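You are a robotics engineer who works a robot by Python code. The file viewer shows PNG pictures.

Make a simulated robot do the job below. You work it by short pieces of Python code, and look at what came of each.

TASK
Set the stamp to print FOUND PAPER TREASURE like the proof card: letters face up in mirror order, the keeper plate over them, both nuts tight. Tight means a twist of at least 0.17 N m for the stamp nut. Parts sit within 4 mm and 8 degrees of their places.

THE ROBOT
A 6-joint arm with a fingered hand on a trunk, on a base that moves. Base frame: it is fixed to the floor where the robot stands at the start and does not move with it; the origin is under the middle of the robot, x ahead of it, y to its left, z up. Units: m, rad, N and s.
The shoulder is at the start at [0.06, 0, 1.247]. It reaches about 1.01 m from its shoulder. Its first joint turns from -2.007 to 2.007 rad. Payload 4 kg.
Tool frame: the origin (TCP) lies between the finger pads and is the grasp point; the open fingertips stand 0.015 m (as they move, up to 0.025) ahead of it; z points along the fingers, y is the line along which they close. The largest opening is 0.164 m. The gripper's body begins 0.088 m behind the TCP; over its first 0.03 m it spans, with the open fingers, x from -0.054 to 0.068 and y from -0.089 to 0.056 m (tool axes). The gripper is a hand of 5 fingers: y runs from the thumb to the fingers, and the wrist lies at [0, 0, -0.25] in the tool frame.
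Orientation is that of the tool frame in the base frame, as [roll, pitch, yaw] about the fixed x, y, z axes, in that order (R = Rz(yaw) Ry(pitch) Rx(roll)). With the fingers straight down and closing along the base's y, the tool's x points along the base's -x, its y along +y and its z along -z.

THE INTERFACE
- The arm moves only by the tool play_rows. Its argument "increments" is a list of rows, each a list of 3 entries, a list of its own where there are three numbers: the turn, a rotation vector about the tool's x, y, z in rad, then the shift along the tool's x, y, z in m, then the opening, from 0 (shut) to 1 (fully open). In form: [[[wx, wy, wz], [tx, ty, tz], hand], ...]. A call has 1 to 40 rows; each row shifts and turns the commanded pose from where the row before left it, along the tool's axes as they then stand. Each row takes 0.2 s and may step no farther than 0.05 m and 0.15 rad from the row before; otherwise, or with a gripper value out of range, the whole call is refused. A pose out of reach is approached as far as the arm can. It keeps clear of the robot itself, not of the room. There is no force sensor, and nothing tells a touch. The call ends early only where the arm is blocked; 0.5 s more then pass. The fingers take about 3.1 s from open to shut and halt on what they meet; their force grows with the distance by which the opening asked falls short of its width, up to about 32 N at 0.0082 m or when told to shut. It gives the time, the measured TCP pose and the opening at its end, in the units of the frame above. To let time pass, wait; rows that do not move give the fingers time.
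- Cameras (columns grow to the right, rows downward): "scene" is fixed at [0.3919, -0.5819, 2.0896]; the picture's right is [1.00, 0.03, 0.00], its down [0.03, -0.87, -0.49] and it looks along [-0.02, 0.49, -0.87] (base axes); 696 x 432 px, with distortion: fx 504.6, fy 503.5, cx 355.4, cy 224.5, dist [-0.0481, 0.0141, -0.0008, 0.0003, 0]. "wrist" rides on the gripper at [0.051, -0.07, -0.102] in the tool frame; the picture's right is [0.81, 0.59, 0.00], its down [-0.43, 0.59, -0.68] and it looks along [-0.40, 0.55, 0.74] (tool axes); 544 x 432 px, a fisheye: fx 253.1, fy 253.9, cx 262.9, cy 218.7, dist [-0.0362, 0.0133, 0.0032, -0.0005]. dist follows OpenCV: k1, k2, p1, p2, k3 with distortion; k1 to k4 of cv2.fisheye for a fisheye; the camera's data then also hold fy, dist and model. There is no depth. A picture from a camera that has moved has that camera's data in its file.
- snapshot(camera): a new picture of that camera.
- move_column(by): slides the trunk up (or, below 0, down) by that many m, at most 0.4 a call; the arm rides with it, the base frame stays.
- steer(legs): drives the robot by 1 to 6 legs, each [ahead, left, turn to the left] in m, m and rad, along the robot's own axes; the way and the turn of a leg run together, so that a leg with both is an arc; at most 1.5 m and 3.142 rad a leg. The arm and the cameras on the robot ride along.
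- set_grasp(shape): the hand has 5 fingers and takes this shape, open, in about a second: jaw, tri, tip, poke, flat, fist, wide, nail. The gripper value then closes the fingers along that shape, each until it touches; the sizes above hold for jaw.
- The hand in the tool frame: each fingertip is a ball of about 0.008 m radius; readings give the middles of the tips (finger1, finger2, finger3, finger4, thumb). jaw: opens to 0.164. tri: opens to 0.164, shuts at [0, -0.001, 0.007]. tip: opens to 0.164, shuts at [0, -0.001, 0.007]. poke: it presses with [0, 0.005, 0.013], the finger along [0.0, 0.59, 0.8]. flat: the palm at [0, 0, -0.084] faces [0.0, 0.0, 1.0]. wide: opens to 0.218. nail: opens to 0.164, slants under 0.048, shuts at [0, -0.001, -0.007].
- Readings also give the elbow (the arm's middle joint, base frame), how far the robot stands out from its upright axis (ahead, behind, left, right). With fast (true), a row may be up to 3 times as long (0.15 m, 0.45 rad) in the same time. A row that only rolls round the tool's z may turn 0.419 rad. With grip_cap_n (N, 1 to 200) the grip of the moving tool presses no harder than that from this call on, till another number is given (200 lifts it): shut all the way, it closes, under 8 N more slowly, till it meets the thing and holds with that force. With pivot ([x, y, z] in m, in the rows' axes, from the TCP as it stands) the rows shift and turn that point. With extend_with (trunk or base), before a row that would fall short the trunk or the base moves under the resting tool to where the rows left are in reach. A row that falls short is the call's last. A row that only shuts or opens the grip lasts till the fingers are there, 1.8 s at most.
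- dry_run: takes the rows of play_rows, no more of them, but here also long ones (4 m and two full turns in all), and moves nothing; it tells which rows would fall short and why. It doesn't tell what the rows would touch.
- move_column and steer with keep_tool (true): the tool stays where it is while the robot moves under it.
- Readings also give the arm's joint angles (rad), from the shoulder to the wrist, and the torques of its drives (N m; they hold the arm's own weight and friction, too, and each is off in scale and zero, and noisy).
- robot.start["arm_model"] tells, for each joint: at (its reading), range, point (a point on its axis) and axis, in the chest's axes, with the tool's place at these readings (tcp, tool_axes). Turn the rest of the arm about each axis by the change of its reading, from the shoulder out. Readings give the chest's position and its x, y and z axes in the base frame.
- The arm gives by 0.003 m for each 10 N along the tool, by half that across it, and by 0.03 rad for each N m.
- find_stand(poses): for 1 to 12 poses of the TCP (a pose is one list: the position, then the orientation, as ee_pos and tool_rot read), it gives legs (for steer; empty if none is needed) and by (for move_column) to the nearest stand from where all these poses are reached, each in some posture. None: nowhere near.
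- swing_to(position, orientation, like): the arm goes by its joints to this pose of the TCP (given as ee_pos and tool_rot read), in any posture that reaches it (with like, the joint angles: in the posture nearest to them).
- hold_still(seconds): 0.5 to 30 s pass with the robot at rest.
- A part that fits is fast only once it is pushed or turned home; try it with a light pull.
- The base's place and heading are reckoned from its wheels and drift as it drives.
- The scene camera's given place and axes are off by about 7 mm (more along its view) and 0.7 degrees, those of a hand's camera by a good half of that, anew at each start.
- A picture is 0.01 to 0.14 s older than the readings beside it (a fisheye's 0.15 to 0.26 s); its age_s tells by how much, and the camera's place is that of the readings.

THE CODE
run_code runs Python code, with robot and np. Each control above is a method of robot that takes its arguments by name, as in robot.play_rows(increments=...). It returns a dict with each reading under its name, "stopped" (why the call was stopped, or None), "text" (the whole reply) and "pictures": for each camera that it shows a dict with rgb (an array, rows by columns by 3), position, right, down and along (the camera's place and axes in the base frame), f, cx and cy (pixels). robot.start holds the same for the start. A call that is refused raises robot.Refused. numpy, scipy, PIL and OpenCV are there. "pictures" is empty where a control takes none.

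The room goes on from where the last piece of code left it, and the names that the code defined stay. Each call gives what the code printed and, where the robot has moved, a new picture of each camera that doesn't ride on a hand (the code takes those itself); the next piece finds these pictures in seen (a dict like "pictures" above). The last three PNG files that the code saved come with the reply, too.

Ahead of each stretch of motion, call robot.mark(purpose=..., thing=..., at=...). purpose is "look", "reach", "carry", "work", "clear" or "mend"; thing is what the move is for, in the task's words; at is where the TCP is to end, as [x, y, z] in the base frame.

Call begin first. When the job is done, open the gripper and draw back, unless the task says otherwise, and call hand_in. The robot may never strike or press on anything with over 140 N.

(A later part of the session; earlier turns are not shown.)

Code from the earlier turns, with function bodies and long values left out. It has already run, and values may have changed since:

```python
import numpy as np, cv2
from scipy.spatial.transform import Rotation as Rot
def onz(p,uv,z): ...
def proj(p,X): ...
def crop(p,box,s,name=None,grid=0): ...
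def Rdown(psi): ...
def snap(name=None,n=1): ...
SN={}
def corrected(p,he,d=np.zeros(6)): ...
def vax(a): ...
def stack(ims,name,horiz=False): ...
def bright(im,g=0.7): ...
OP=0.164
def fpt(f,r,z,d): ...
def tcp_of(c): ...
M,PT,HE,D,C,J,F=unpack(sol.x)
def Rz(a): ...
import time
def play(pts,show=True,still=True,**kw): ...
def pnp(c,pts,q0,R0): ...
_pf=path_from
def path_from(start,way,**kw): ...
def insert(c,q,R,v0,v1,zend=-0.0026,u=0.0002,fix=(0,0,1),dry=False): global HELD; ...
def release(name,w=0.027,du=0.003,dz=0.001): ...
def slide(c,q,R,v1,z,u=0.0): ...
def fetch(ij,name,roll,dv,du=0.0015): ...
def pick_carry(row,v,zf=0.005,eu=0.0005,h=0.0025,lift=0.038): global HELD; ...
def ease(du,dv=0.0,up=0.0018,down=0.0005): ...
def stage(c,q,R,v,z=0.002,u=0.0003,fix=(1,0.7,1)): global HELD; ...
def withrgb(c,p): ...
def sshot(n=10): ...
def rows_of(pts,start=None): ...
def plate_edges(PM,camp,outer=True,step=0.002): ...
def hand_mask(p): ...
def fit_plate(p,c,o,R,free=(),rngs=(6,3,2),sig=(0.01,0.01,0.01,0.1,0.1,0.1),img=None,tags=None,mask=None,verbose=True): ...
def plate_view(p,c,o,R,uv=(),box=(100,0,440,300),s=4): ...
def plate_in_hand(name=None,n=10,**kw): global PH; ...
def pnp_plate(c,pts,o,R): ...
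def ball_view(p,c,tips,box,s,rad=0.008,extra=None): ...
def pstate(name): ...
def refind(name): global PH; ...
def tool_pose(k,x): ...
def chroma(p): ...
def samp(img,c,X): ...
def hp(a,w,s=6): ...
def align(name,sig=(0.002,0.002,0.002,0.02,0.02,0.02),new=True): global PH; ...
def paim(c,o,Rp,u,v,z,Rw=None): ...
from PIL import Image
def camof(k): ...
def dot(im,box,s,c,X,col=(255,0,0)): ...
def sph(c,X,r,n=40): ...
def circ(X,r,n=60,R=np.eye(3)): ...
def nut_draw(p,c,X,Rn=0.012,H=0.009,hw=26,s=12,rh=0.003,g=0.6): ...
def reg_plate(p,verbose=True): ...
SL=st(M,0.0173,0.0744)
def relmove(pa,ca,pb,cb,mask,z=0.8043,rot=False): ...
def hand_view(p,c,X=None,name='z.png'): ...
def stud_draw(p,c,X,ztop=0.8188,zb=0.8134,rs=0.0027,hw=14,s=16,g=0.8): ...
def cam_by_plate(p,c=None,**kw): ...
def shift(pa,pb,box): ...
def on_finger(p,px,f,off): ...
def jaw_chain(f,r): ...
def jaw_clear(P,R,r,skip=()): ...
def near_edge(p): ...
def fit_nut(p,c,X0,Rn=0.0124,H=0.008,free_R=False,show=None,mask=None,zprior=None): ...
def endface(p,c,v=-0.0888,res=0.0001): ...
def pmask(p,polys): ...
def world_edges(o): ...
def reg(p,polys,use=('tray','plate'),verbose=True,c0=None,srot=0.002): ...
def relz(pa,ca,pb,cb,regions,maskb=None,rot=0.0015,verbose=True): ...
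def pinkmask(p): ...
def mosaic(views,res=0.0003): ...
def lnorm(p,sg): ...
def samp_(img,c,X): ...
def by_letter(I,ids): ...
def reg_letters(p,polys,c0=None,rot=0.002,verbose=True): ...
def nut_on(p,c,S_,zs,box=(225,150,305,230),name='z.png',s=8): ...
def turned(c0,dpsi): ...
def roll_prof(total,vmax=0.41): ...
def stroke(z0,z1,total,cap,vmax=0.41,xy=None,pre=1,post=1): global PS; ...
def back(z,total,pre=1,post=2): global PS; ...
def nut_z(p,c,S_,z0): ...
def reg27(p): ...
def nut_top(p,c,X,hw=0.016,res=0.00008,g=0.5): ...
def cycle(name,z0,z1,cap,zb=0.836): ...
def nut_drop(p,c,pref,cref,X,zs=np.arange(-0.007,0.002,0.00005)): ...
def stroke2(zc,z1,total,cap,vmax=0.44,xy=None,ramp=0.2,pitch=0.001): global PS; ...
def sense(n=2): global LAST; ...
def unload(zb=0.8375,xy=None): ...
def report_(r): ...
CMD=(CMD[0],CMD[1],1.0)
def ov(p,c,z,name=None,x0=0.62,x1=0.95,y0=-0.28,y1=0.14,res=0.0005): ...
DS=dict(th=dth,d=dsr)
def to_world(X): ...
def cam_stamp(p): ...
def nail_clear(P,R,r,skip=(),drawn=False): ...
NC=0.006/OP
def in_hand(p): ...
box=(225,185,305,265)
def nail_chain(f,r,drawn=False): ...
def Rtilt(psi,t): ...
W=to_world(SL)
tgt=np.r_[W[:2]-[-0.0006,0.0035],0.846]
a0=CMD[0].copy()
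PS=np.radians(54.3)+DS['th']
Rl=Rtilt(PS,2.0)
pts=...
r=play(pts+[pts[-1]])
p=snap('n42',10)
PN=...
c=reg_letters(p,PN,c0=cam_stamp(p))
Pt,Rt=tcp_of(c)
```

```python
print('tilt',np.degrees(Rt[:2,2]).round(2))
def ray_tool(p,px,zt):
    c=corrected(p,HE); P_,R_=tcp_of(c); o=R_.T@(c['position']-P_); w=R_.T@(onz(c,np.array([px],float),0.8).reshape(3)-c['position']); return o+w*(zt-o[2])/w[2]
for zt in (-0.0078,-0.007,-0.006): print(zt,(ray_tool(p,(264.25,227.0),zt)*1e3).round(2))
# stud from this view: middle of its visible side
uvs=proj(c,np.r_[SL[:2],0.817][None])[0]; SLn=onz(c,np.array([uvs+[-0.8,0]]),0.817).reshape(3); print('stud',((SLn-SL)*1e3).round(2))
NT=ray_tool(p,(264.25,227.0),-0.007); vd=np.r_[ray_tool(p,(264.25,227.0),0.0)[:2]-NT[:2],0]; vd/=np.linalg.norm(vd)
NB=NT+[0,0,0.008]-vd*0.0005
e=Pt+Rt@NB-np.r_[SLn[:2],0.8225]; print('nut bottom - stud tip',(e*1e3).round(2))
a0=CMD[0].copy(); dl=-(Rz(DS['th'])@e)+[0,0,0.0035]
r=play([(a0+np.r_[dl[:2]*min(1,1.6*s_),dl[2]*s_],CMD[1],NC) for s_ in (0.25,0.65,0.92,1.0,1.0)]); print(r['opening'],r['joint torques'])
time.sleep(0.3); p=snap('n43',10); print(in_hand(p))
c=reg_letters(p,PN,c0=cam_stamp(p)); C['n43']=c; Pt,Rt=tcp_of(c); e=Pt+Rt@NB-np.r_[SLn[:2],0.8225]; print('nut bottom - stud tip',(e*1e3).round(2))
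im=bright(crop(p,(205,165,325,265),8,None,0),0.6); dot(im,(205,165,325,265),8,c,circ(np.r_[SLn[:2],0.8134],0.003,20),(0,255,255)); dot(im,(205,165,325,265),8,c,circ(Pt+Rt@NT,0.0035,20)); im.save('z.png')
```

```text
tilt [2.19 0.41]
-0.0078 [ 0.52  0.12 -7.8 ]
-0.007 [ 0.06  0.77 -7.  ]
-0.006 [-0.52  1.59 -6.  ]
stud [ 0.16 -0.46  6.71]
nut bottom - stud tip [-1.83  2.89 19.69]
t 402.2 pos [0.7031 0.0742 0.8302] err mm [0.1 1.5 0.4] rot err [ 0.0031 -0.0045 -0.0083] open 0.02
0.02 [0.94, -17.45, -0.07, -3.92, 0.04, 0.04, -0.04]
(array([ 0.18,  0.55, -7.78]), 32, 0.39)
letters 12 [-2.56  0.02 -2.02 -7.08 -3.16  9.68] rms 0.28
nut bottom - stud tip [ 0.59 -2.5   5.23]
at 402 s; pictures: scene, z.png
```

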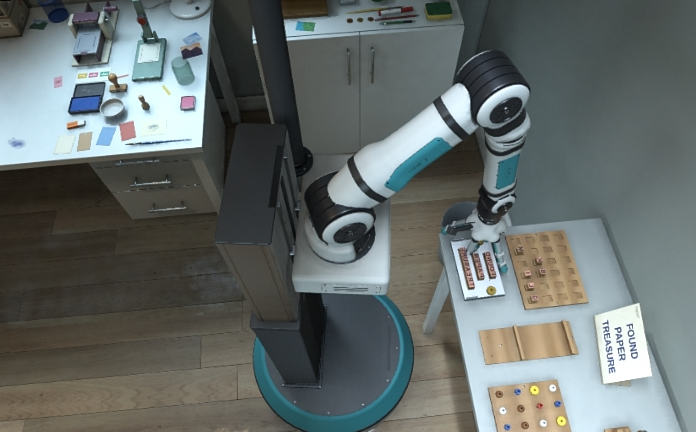

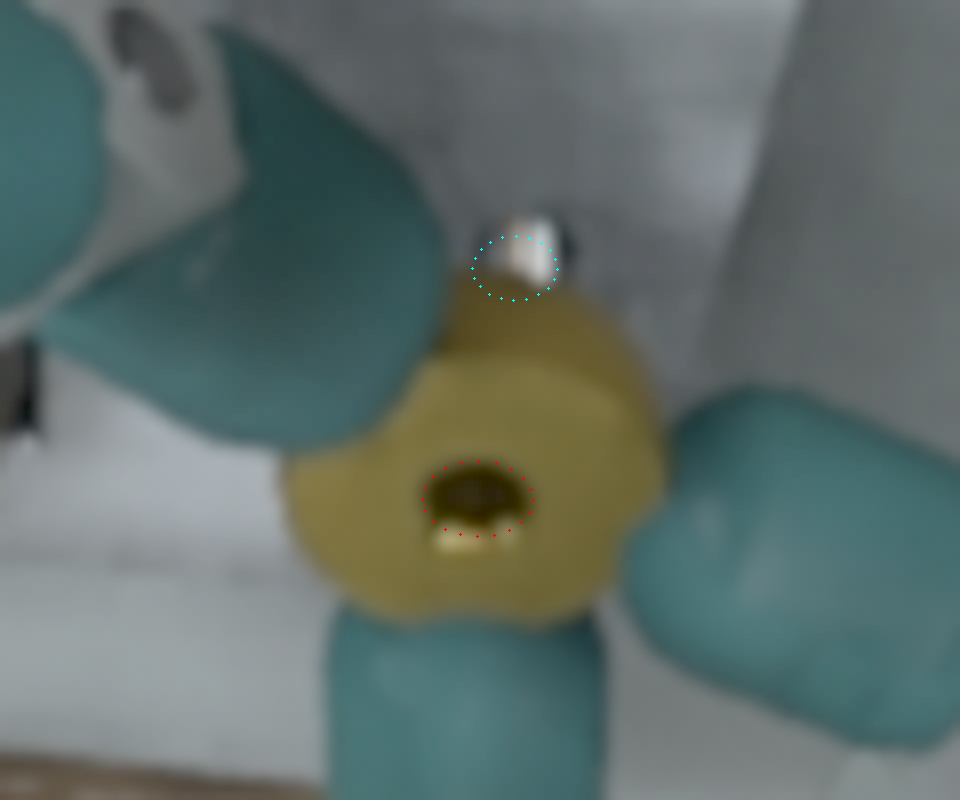

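```python
def look_nut(name):
    global p,c,Pt,Rt,e
    time.sleep(0.3); p=snap(name,10); c=reg_letters(p,PN,c0=cam_stamp(p)); C[name]=c; Pt,Rt=tcp_of(c); e=Pt+Rt@NB-np.r_[SLn[:2],0.8225]; print(in_hand(p),'nut bottom - stud tip',(e*1e3).round(2))
    bx=(205,165,325,265); im=bright(crop(p,bx,8,None,0),0.6); dot(im,bx,8,c,circ(np.r_[SLn[:2],0.8134],0.003,20),(0,255,255)); dot(im,bx,8,c,circ(Pt+Rt@NT,0.0035,20)); im.save('z.png')
a0=CMD[0].copy(); dl=np.array([-0.0005,0.0018,-0.0035])
r=play([(a0+np.r_[dl[:2],dl[2]*s_],CMD[1],NC) for s_ in (0.5,1.0,1.0)]); print(r['opening'],r['joint torques']); look_nut('n44')
```

```text
t 403.1 pos [0.7041 0.0765 0.8261] err mm [ 1.6  2.  -0.2] rot err [ 0.0031 -0.0045 -0.0083] open 0.0201
0.0201 [0.99, -16.95, -0.57, -3.59, 0.2, 0.01, -0.15]
letters 12 [-0.98  0.27 -1.46 -6.03 -4.74 11.07] rms 0.25
(array([ 0.34,  0.69, -7.78]), 33, 0.49) nut bottom - stud tip [0.13 0.6  1.51]
at 403 s; pictures: scene, z.png
```

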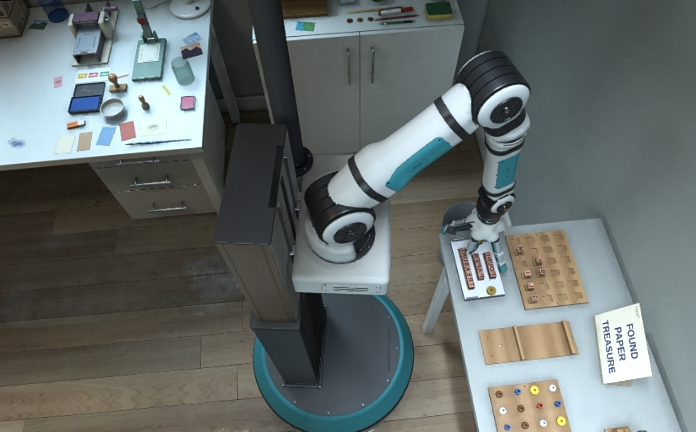

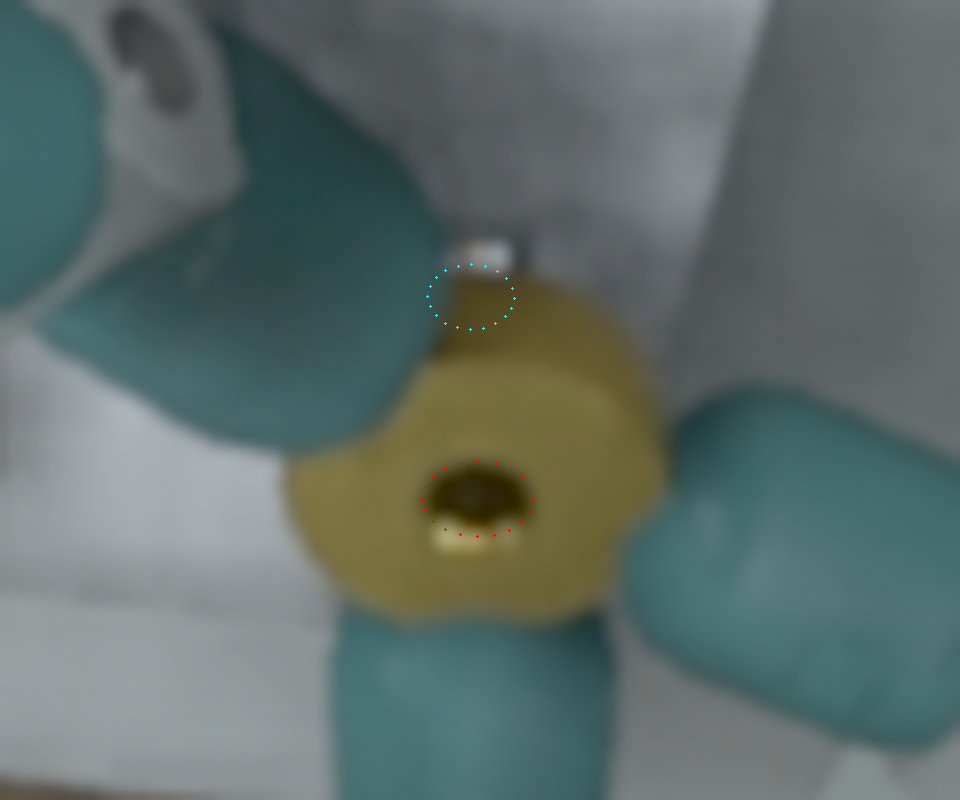

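```python
a0=CMD[0].copy()
r=play([(a0+[0,0,z],CMD[1],NC) for z in (-0.002,-0.004,-0.0052,-0.0052)]); print(r['opening'],r['fingertips'],r['joint torques']); look_nut('n45')
bright(crop(p,(100,60,400,300),4,None,0),0.7).save('y.png')
```

```text
t 404.6 pos [0.7024 0.076  0.8218] err mm [-0.1  1.5  0.7] rot err [ 0.0015 -0.0033 -0.0084] open 0.0201
0.0201 [[0.0975, -0.0308, 0.0012], [0.0111, 0.015, -0.0068], [-0.0093, 0.015, -0.0074], [-0.1022, -0.0326, -0.0011], [0.0001, -0.018, -0.0073]] [1.85, -18.04, -0.19, -4.22, 0.04, -0.31, -0.12]
letters 12 [-1.52  0.18 -0.9  -6.15 -4.21  9.37] rms 0.29
(array([ 0.71,  0.54, -7.8 ]), 33, 0.54) nut bottom - stud tip [ 0.37  0.28 -3.45]
at 405 s; pictures: scene, z.png, y.png
```

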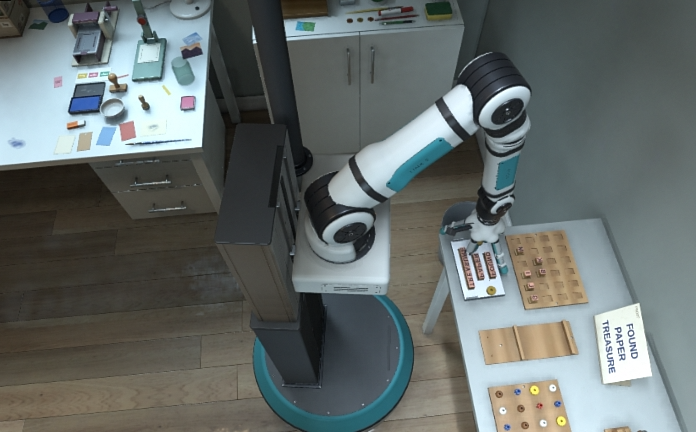

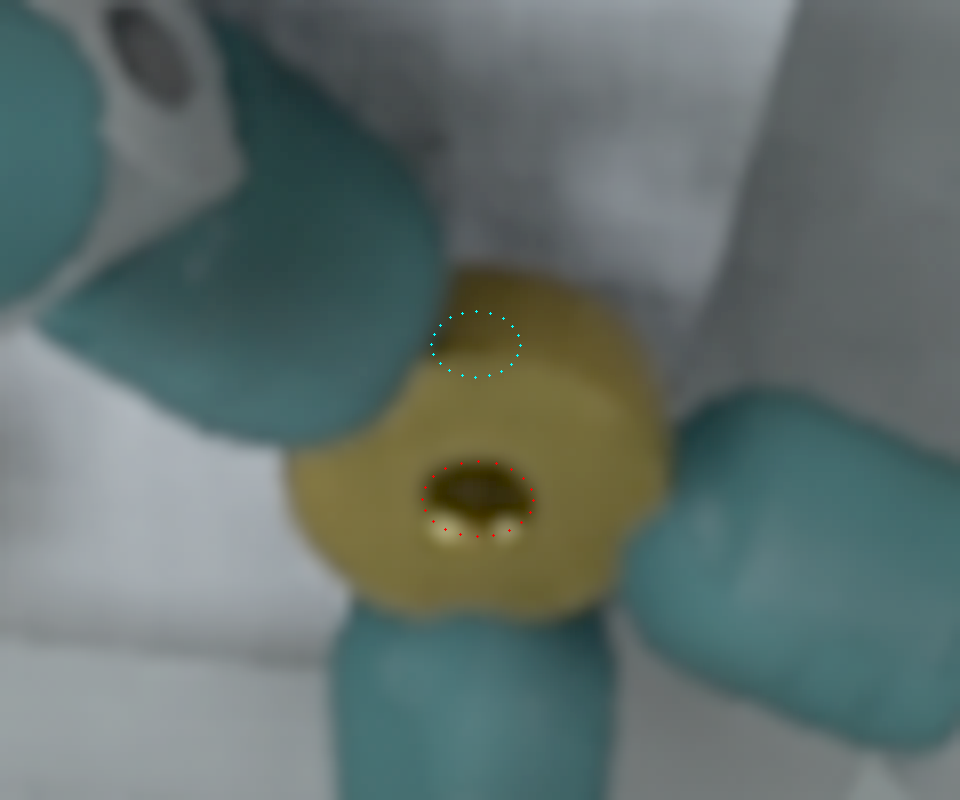

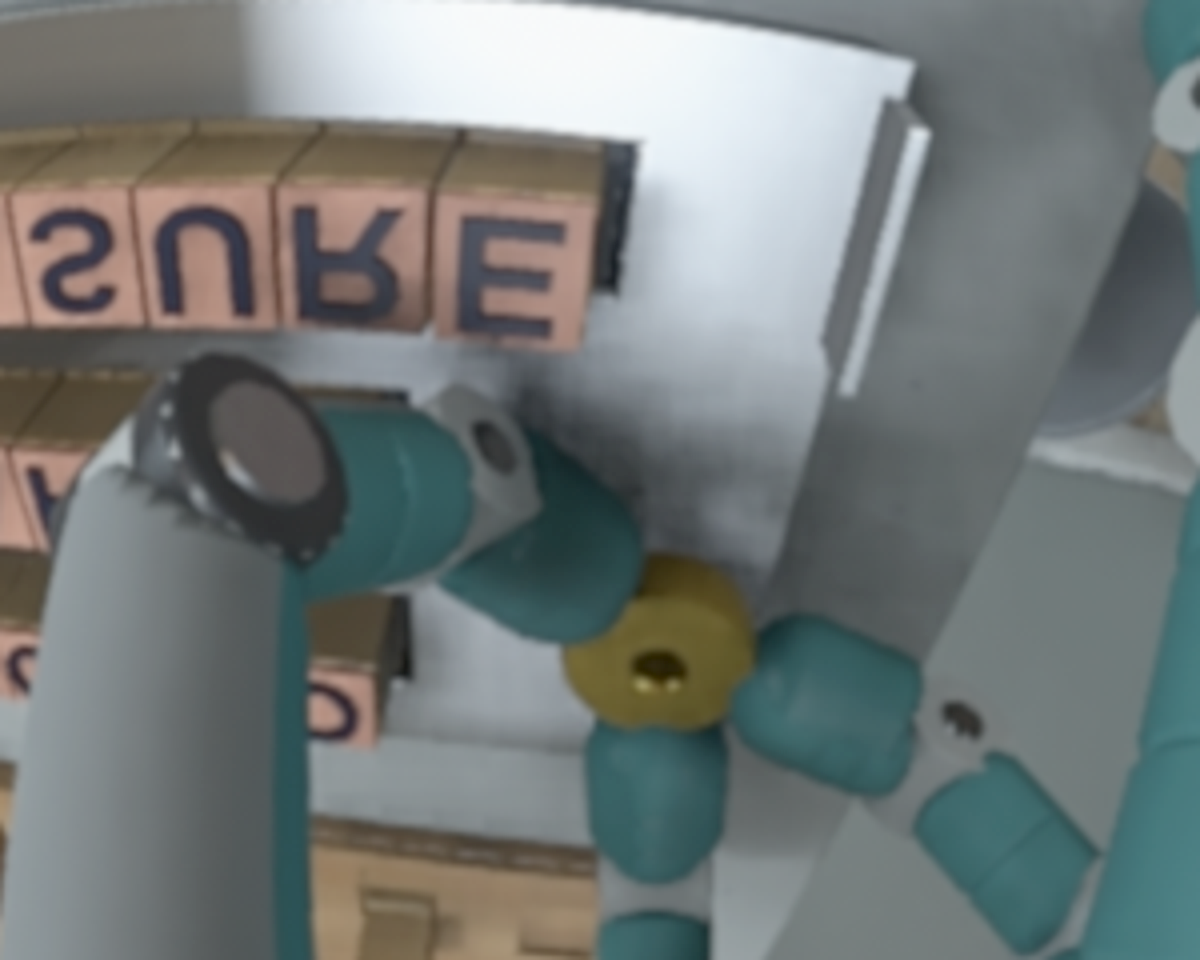

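```python
robot.mark(purpose='clear',thing='nut 2',at=[W[0],W[1],0.865])
a1=CMD[0]+[0,0,-0.0008]; NO=0.0275/OP
r=play([(a1,CMD[1],NC),(a1,CMD[1],NO),(a1,CMD[1],NO),(a1,CMD[1],NO)],still=False); print(r['opening'],r['fingertips'],r['joint torques']); look_nut('n46')
nut_on(p,c,SLn,(0.8257,0.8275),box=(225,185,305,265),name='y.png')
```

```text
t 406.7 pos [0.7035 0.0774 0.8203] err mm [ 1.   2.9 -0. ] rot err [ 0.0031 -0.0045 -0.0083] open 0.0268
0.0268 [[0.1108, -0.0357, -0.0094], [0.0128, 0.018, -0.0068], [-0.0128, 0.0179, -0.0077], [-0.1092, -0.0353, -0.0076], [-0.0003, -0.0222, -0.0067]] [0.81, -17.14, -0.11, -3.54, 0.02, 0.0, -0.11]
letters 12 [-2.99  1.2  -1.69 -5.42 -5.43 11.22] rms 0.3
(array([ 0.3 , -0.61, -7.82]), 37, 0.16) nut bottom - stud tip [ 0.16  0.98 -4.28]
at 407 s; pictures: scene, z.png, y.png
```

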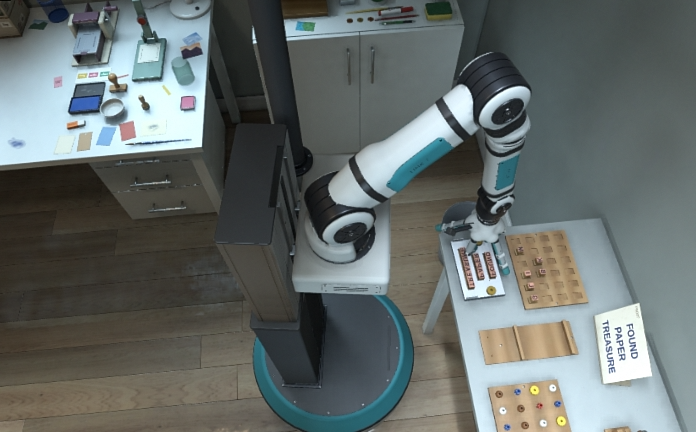

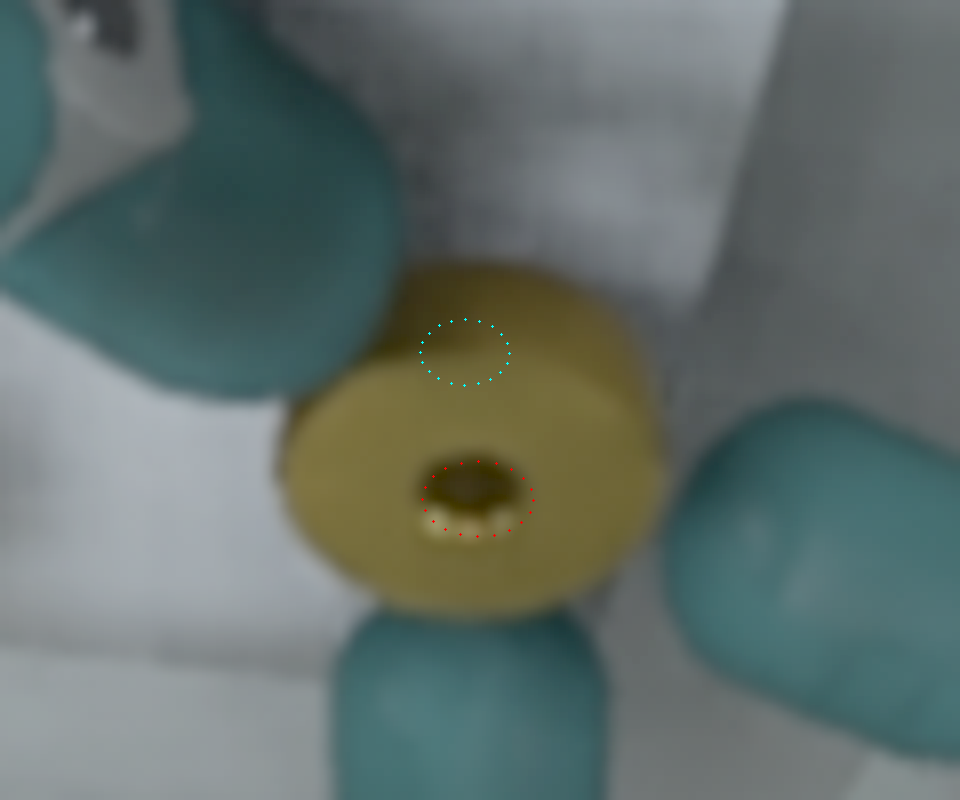

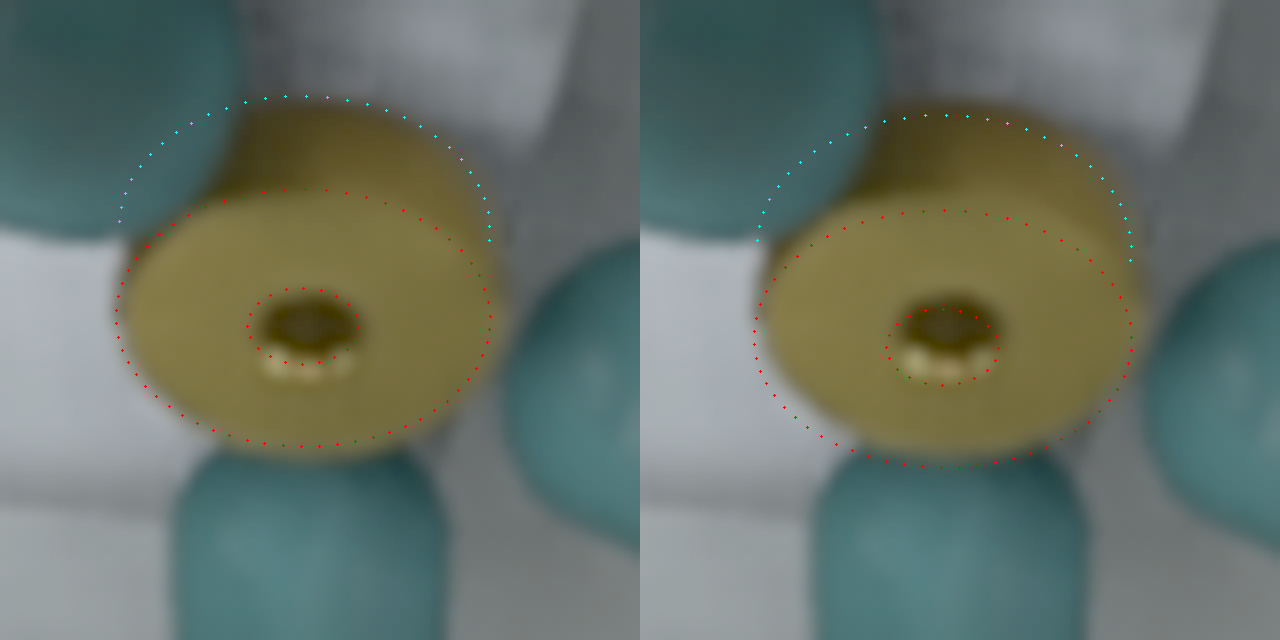

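```python
print((Pt-SLn)*1e3,CMD[0])
a0=CMD[0].copy(); R0=CMD[1]; R1=Rdown(PS); w_=Rot.from_matrix(R0.T@R1).as_rotvec()
pts=[(a0+[0,0,z],R0@Rot.from_rotvec(w_*s_).as_matrix(),NO+g_) for z,s_,g_ in ((0.003,0,0),(0.010,0,0),(0.022,0.3,0),(0.035,0.7,0.03),(0.042,1,0.06),(0.044,1,0.09))]
r=play(pts,still=False)
r=robot.set_grasp(shape='jaw'); LAST=r; CMD=(CMD[0],CMD[1],1.0)
p=snap('n47',6)
NO=0.0275/OP; NC=0.008/OP; xy=a0[:2]+[-0.0003,-0.0003]; z0=CMD[0][2]; n=12; pts=[]; psi1=3.24
robot.mark(purpose='reach',thing='nut 2',at=[W[0],W[1],0.838])
for i in range(1,n+1):
    s_=i/n; e_=s_*s_*(3-2*s_)
    pts.append((np.r_[xy,z0-0.012*s_**3],Rdown(PS+(psi1-PS)*e_),1+(NO-1)*(1-(1-s_)**1.2)))
pts+=[(np.r_[xy,z],Rdown(psi1),NO) for z in (0.847,0.8415,0.8395,0.8395,0.8395)]
r=play(pts,still=False,fast=True); PS=psi1; print(r['opening'],r['fingertips'],r['joint angles'],r['joint torques'])
time.sleep(0.3); p=snap('n48',10)
PJ2=[[(92,432),(95,330),(110,235),(120,185),(140,160),(165,150),(205,155),(230,150),(262,160),(285,148),(320,143),(365,155),(404,190),(418,270),(428,330),(432,432),(345,432),(345,290),(320,250),(285,238),(283,432),(244,432),(244,240),(210,248),(190,285),(184,432)]]
c=reg_letters(p,PJ2,c0=cam_stamp(p)); C['n48']=c; print(((tcp_of(c)[0]-SLn)*1e3).round(2))
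bright(crop(p,(0,0,544,432),2,None,50),0.8).save('n48.png'); nut_on(p,c,SLn,(0.8255,0.8275))
```

```text
[0.18709944 0.47526788 2.22031455] [0.70249831 0.07452473 0.82030627]
t 408.4 pos [0.7031 0.0777 0.8639] err mm [ 0.6  3.2 -0.4] rot err [-0.0013 -0.0028 -0.0017] open 0.0404
t 412.8 pos [0.7026 0.0769 0.841 ] err mm [0.4 2.7 1.5] rot err [-0.0006 -0.0047 -0.0056] open 0.0271
0.0271 [[0.0212, -0.0067, 0.0071], [0.0135, 0.0176, 0.0064], [-0.0127, 0.0182, 0.0072], [-0.0211, -0.0058, 0.0072], [-0.0002, -0.0217, 0.0073]] [-0.4, 0.757, 0.0, 2.159, -0.003, 0.22, -2.833] [1.26, -17.78, 0.08, -3.89, 0.04, 0.0, -0.14]
letters 13 [-0.5   1.35 -0.69  5.47 -0.2   3.83] rms 0.48
[ 1.47  0.18 23.25]
at 413 s; pictures: scene, n48.png, z.png
```

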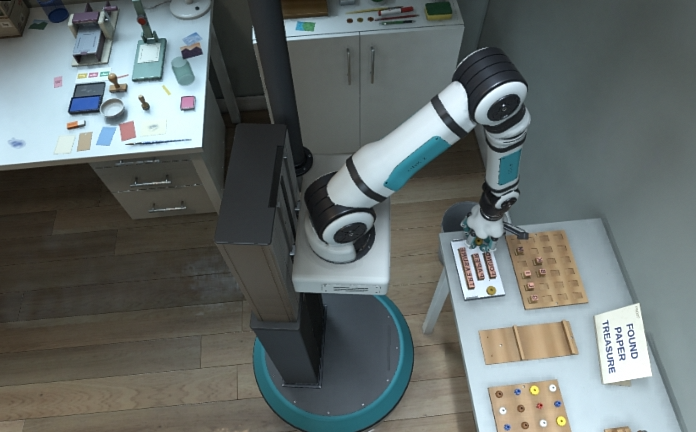

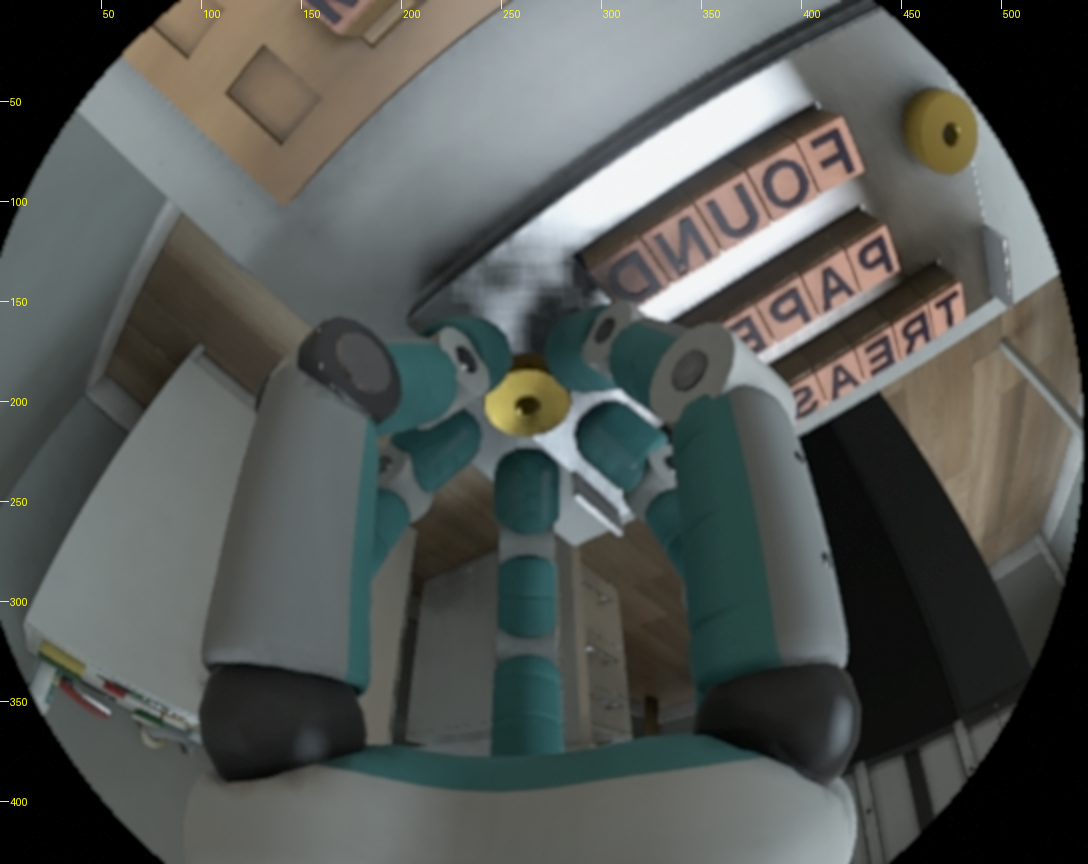

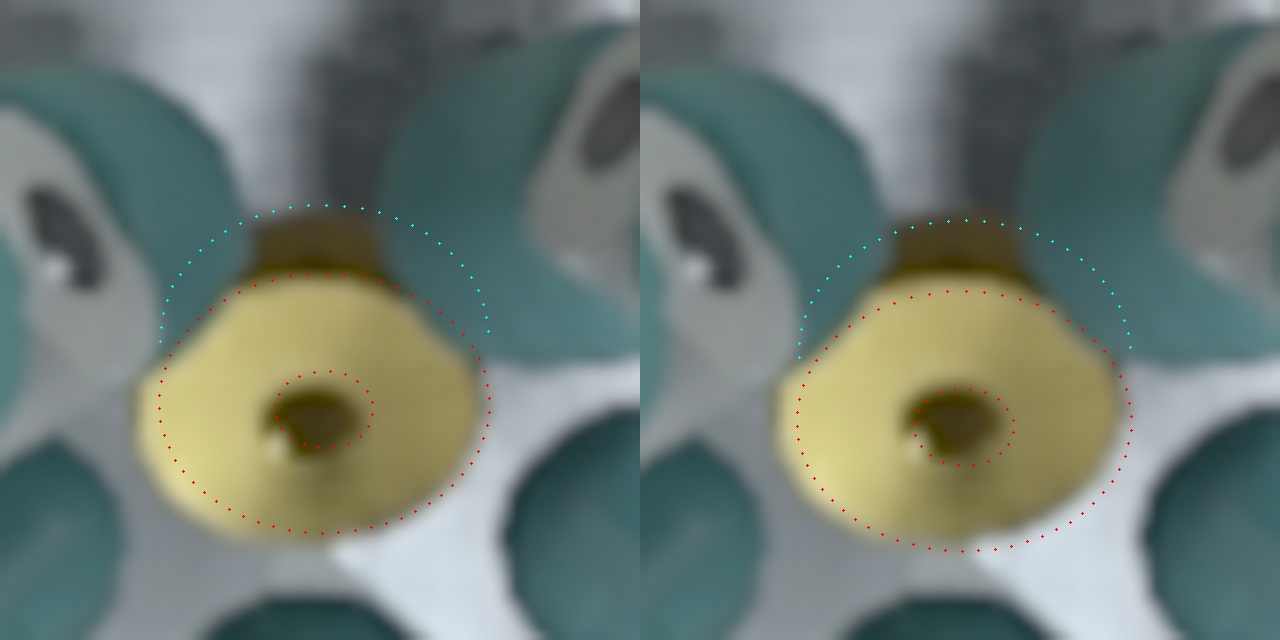

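```python
robot.mark(purpose='work',thing='nut 2',at=[W[0],W[1],0.836])
NO=0.0255/OP; xy=CMD[0][:2]+[-0.0008,0.0003]
r=play([(np.r_[xy,0.8365],Rdown(PS),NO),(np.r_[xy,0.8352],Rdown(PS),NO)],still=False,show=False)
r=stroke2(0.8350,0.8338,5.72,5)
def back2(zb,total=5.72,post=2):
    global PS
    xy=CMD[0][:2].copy(); pr=roll_prof(total,0.44)
    pts=[(np.r_[xy,zb],Rdown(PS),NO)]+[(np.r_[xy,zb],Rdown(PS+d_),NO) for d_ in pr]; pts+=[pts[-1]]*post
    r=play(pts,still=False,fast=True); PS+=total; print('tau',r['joint torques']); return r
r=back2(0.838)
time.sleep(0.3); p=snap('n49',10); c=reg_letters(p,PJ2,c0=cam_stamp(p)); C['n49']=c; print(((tcp_of(c)[0]-SLn)*1e3).round(2))
SL2=SLn+[0.00045,0.0008,0]; print(nut_drop(p,c,SN['n48'],C['n48'],np.r_[SL2[:2],0.8268]))
nut_on(p,c,SL2,(0.8245,0.8265))
```

```text
t 417.4 pos [0.7022 0.0765 0.8347] err mm [0.8 2.  0.9] rot err [ 0.0032 -0.0008 -0.0078] open 0.0189
open 0.0189 r [17.7 16.5 17.3 17.5 17.2] z [7.9 7.4 5.3 7.2 5.7] twist deg [ 0.6 -1.4  0.1 -2.1 -1. ] q7 2.869 tau [0.07, -16.68, -0.19, -3.54, 0.19, -0.14, -0.17]
t 421.3 pos [0.7023 0.0764 0.8387] err mm [0.9 1.9 0.7] rot err [ 0.0041 -0.0012 -0.0026] open 0.0236
tau [0.94, -17.69, -0.23, -3.62, 0.15, -0.1, -0.16]
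letters 13 [ 0.58  0.33 -0.57  5.41 -1.88  2.6 ] rms 0.46
[ 1.89  1.01 20.97]
[(-1.05, 0.12), (-0.95, 0.06)]
at 421 s; pictures: scene, z.png
```

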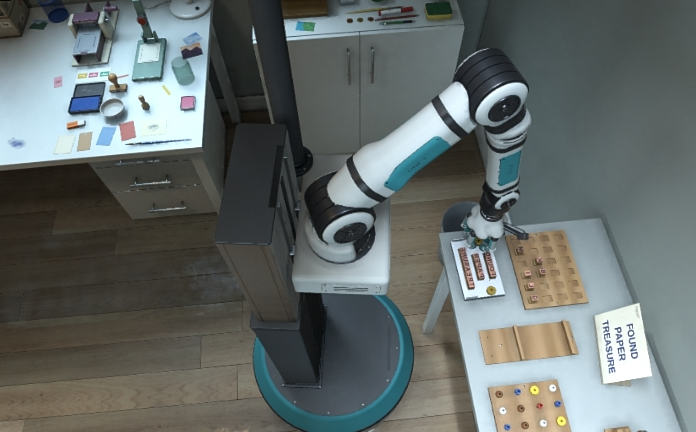

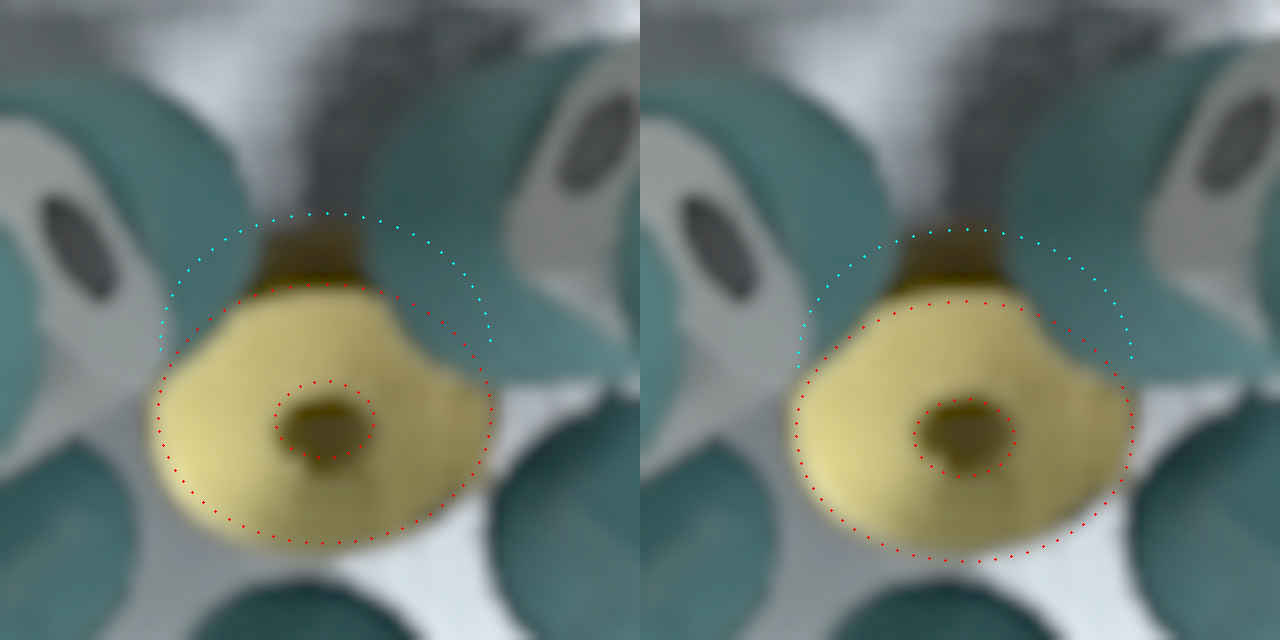

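```python
def measure2(name):
    global p,c
    time.sleep(0.3); p=snap(name,10); c=reg_letters(p,PJ2,c0=cam_stamp(p)); C[name]=c
    print('tcp-stud',((tcp_of(c)[0]-SL2)*1e3).round(2),'drop',nut_drop(p,c,SN['n49'],C['n49'],np.r_[SL2[:2],0.8258]))
xy=CMD[0][:2]+[-0.0006,0]
r=stroke2(0.8340,0.8326,5.72,5,xy=xy); r=back2(0.837,post=0)
r=stroke2(0.8331,0.8317,5.72,5); r=back2(0.8365); measure2('n50')
bright(crop(p,(170,100,420,290),4,None,0),0.8).save('z.png')
```

```text
t 424.9 pos [0.7026 0.0772 0.8326] err mm [1.8 2.7 0. ] rot err [ 0.0042 -0.0038 -0.0058] open 0.0163
open 0.0163 r [18.8 18.3 17.3 17.5 16.9] z [6.6 7.2 7.2 6.5 7. ] twist deg [-0.6 -1.2  2.7  3.9  3. ] q7 2.869 tau [0.69, -15.1, 0.37, -3.05, 0.13, 0.51, -0.12]
t 428.7 pos [0.7004 0.0773 0.8363] err mm [-0.4  2.8 -0.7] rot err [ 0.0033 -0.0033 -0.0056] open 0.0263
tau [0.21, -17.6, -0.57, -3.69, 0.07, 0.04, -0.12]
t 432.5 pos [0.7028 0.0769 0.8327] err mm [2.  2.4 1. ] rot err [-0.0024 -0.0051 -0.0108] open 0.0192
open 0.0192 r [18.  17.  17.  17.8 18. ] z [7.7 7.  7.2 7.  7. ] twist deg [-1.8  1.6 -6.  -1.4  0. ] q7 2.901 tau [-0.29, -15.67, -0.16, -3.49, 0.24, 0.23, -0.08]
t 436.5 pos [0.7001 0.0761 0.8341] err mm [-0.7  1.6 -2.4] rot err [-0.0018 -0.0018 -0.0046] open 0.0262
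tau [1.14, -17.46, 0.13, -3.89, 0.22, -0.07, -0.19]
letters 13 [-0.7   0.84  0.3   5.88 -0.54  4.75] rms 0.47
tcp-stud [-0.73 -0.28 18.28] drop [(-1.55, 0.22), (-1.7, 0.05)]
at 436 s; pictures: scene, z.png
```

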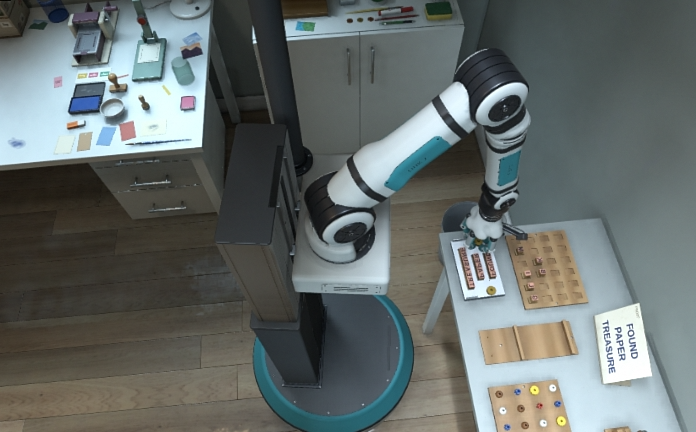

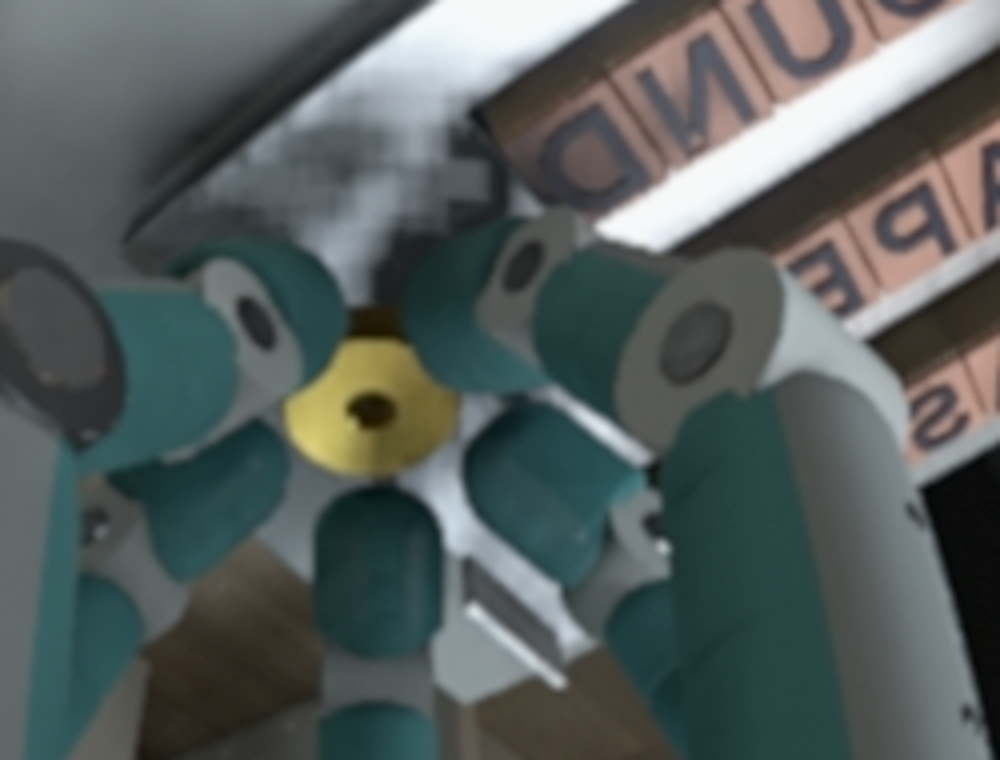

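```python
r=stroke2(0.8324,0.8310,5.72,5); r=back2(0.8372); measure2('n51')
bright(crop(p,(170,100,420,290),4,None,0),0.8).save('z.png')
```

```text
t 440.3 pos [0.7024 0.0767 0.832 ] err mm [1.6 2.2 1. ] rot err [ 0.0024 -0.0014 -0.0078] open 0.0187
open 0.0187 r [18.4 16.8 16.6 18.1 17.5] z [6.8 6.  5.6 7.1 6.7] twist deg [ 2.5  3.6 -6.8 -5.6 -1.3] q7 2.88 tau [-0.74, -15.46, -0.21, -3.45, 0.3, -0.24, -0.15]
t 444.2 pos [0.7015 0.0774 0.8364] err mm [ 0.7  2.9 -0.8] rot err [ 0.0039  0.001  -0.0076] open 0.0258
tau [1.59, -16.82, 0.16, -4.03, 0.21, -0.04, -0.15]
letters 13 [-0.87  0.77  0.03  4.63 -0.76  5.13] rms 0.46
tcp-stud [ 0.48  0.13 19.67] drop [(-2.25, 0.15), (-2.55, 0.04)]
at 444 s; pictures: scene, z.png
```

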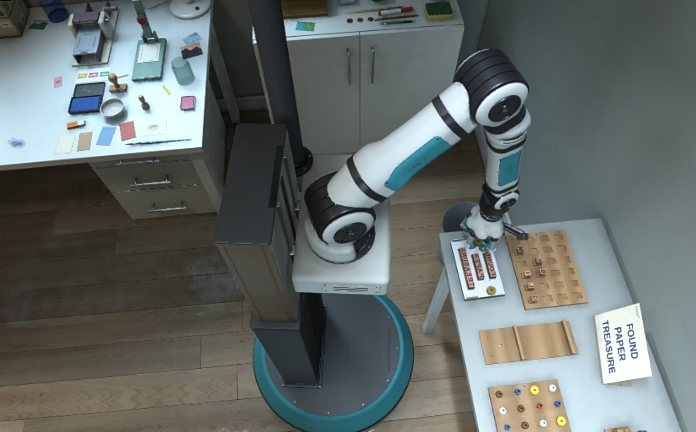

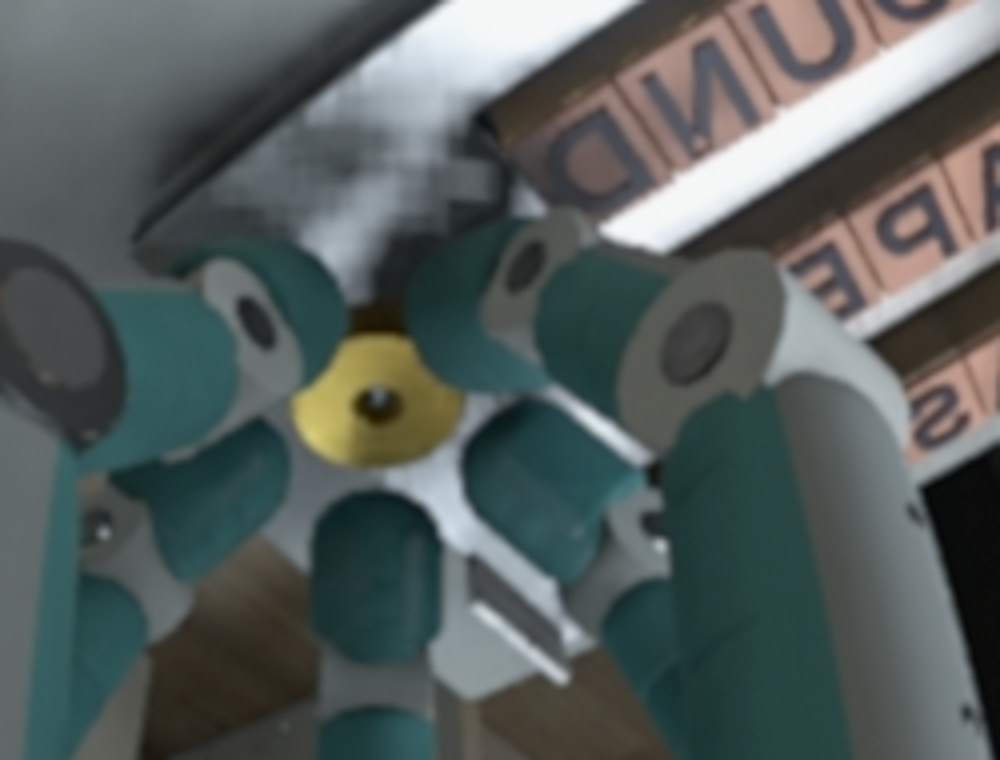

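```python
robot.mark(purpose='work',thing='nut 2',at=[W[0],W[1],0.834])
r=stroke2(0.8355,0.8270,4.5,8,ramp=0.35,xy=CMD[0][:2]+[-0.0005,0])
time.sleep(0.3); p=snap('n52',6); bright(crop(p,(150,110,400,310),4,None,0),0.7).save('z.png')
```

```text
t 447.5 pos [0.7021 0.0774 0.8322] err mm [1.8 2.9 5.2] rot err [ 0.0028 -0.0033  0.0092] open 0.0176
open 0.0176 r [16.5 16.7 15.9 16.7 15.9] z [6.1 6.2 6.1 6.9 6.6] twist deg [-14.3 -12.4  -9.9 339.9  -0.4] q7 1.641 tau [1.24, -11.1, 0.24, -2.44, 0.53, -0.37, 0.13]
at 447 s; pictures: scene, z.png
```

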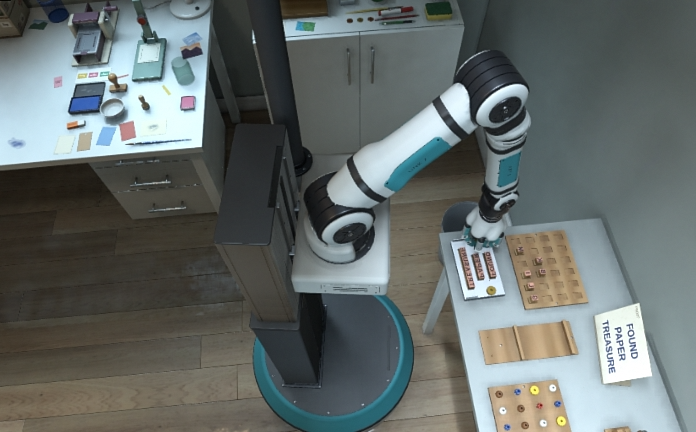

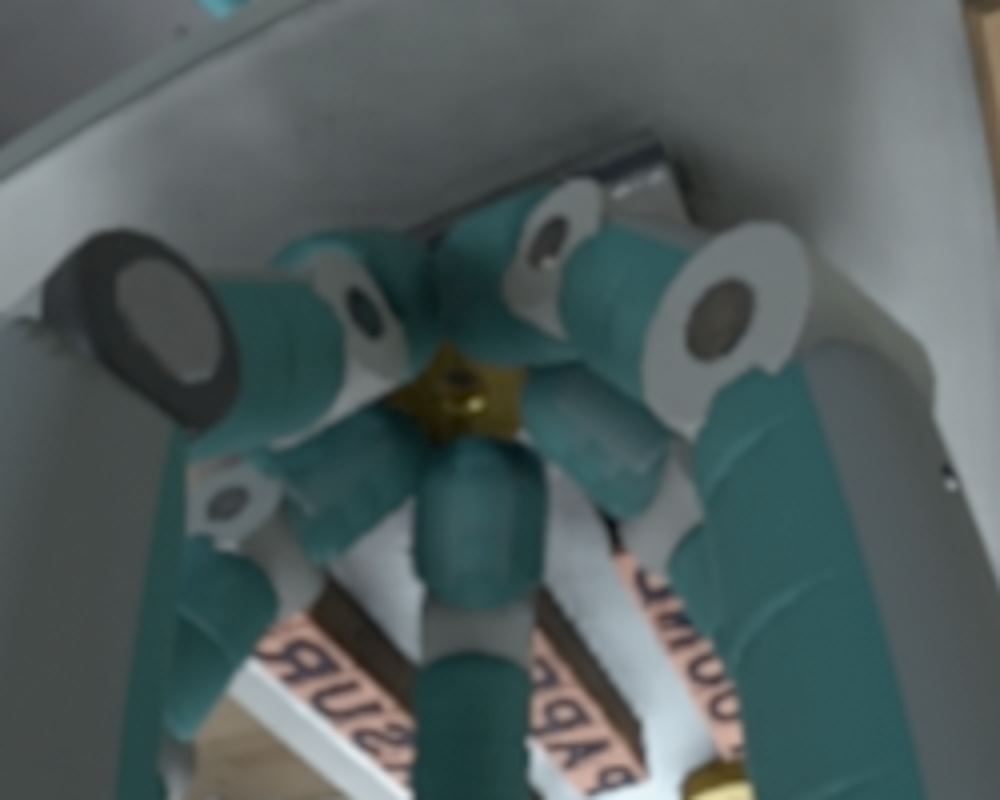

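```python
a1=CMD[0]+[0,0,-0.0012]
r=play([(a1,Rdown(PS-0.14),NC),(a1,Rdown(PS-0.28),NC)],still=False); PS-=0.28; report_(r); sense(2)
```

```text
t 448.3 pos [0.7003 0.0777 0.8311] err mm [0.  3.2 5.3] rot err [ 0.001  -0.011   0.0052] open 0.0179
448.3 r [18.1 17.7 16.8 15.5 15.9] z [5.  6.5 4.1 4.7 6.6] twist [-21. -26. -24. -35.  -0.] q7 1.946 tau [2.2, -11.31, -0.16, -2.28, 0.39, -0.24, -0.04]
448.8 r [18.1 17.7 16.8 15.5 15.9] twist [-21. -26. -24. -35.  -0.] q7 1.944 tau [1.64, -11.07, 0.1, -2.09, 0.42, -0.17, 0.0]
449.3 r [18.1 17.7 16.8 15.5 15.9] twist [-21. -26. -24. -35.  -0.] q7 1.944 tau [1.97, -11.25, -0.22, -2.39, 0.34, -0.24, 0.06]
at 449 s; pictures: scene
```

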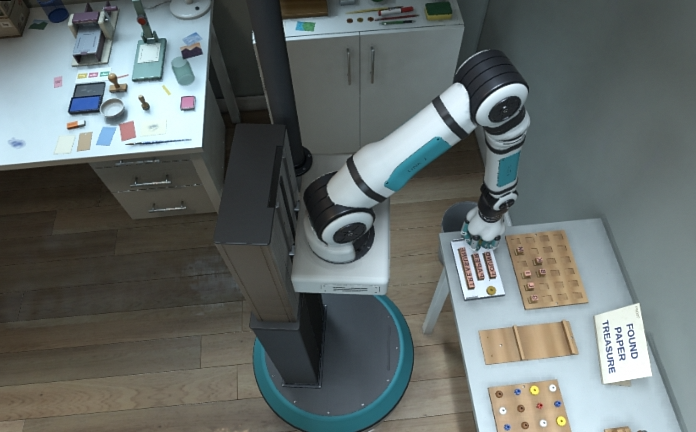

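```python
a1=CMD[0]+[0,0,-0.0008]
r=play([(a1,Rdown(PS-0.04),NC),(a1,Rdown(PS-0.36),NC)],still=False,fast=True,grip_cap_n=12); PS-=0.36; report_(r); sense(2)
p=snap('n53',6); bright(crop(p,(150,110,400,310),4,None,0),0.7).save('z.png')
```

```text
t 450.1 pos [0.7035 0.0782 0.8298] err mm [3.2 3.7 4.8] rot err [ 0.0012 -0.0015 -0.0018] open 0.0187
450.1 r [15.2 16.5 17.2 16.6 14.7] z [2.8 4.5 3.4 2.7 5.3] twist [-36. -45. -37. -53.  -1.] q7 2.295 tau [0.31, -10.48, -0.09, -1.45, 0.37, 0.03, -0.05]
450.6 r [15.2 16.5 17.2 16.6 14.7] twist [-36. -45. -37. -53.  -1.] q7 2.302 tau [-0.52, -10.16, -0.19, -0.93, 0.32, 0.24, 0.01]
451.1 r [15.2 16.5 17.2 16.6 14.7] twist [-36. -45. -37. -53.  -1.] q7 2.302 tau [-0.77, -10.23, -0.05, -0.88, 0.51, 0.29, -0.04]
at 451 s; pictures: scene, z.png
```

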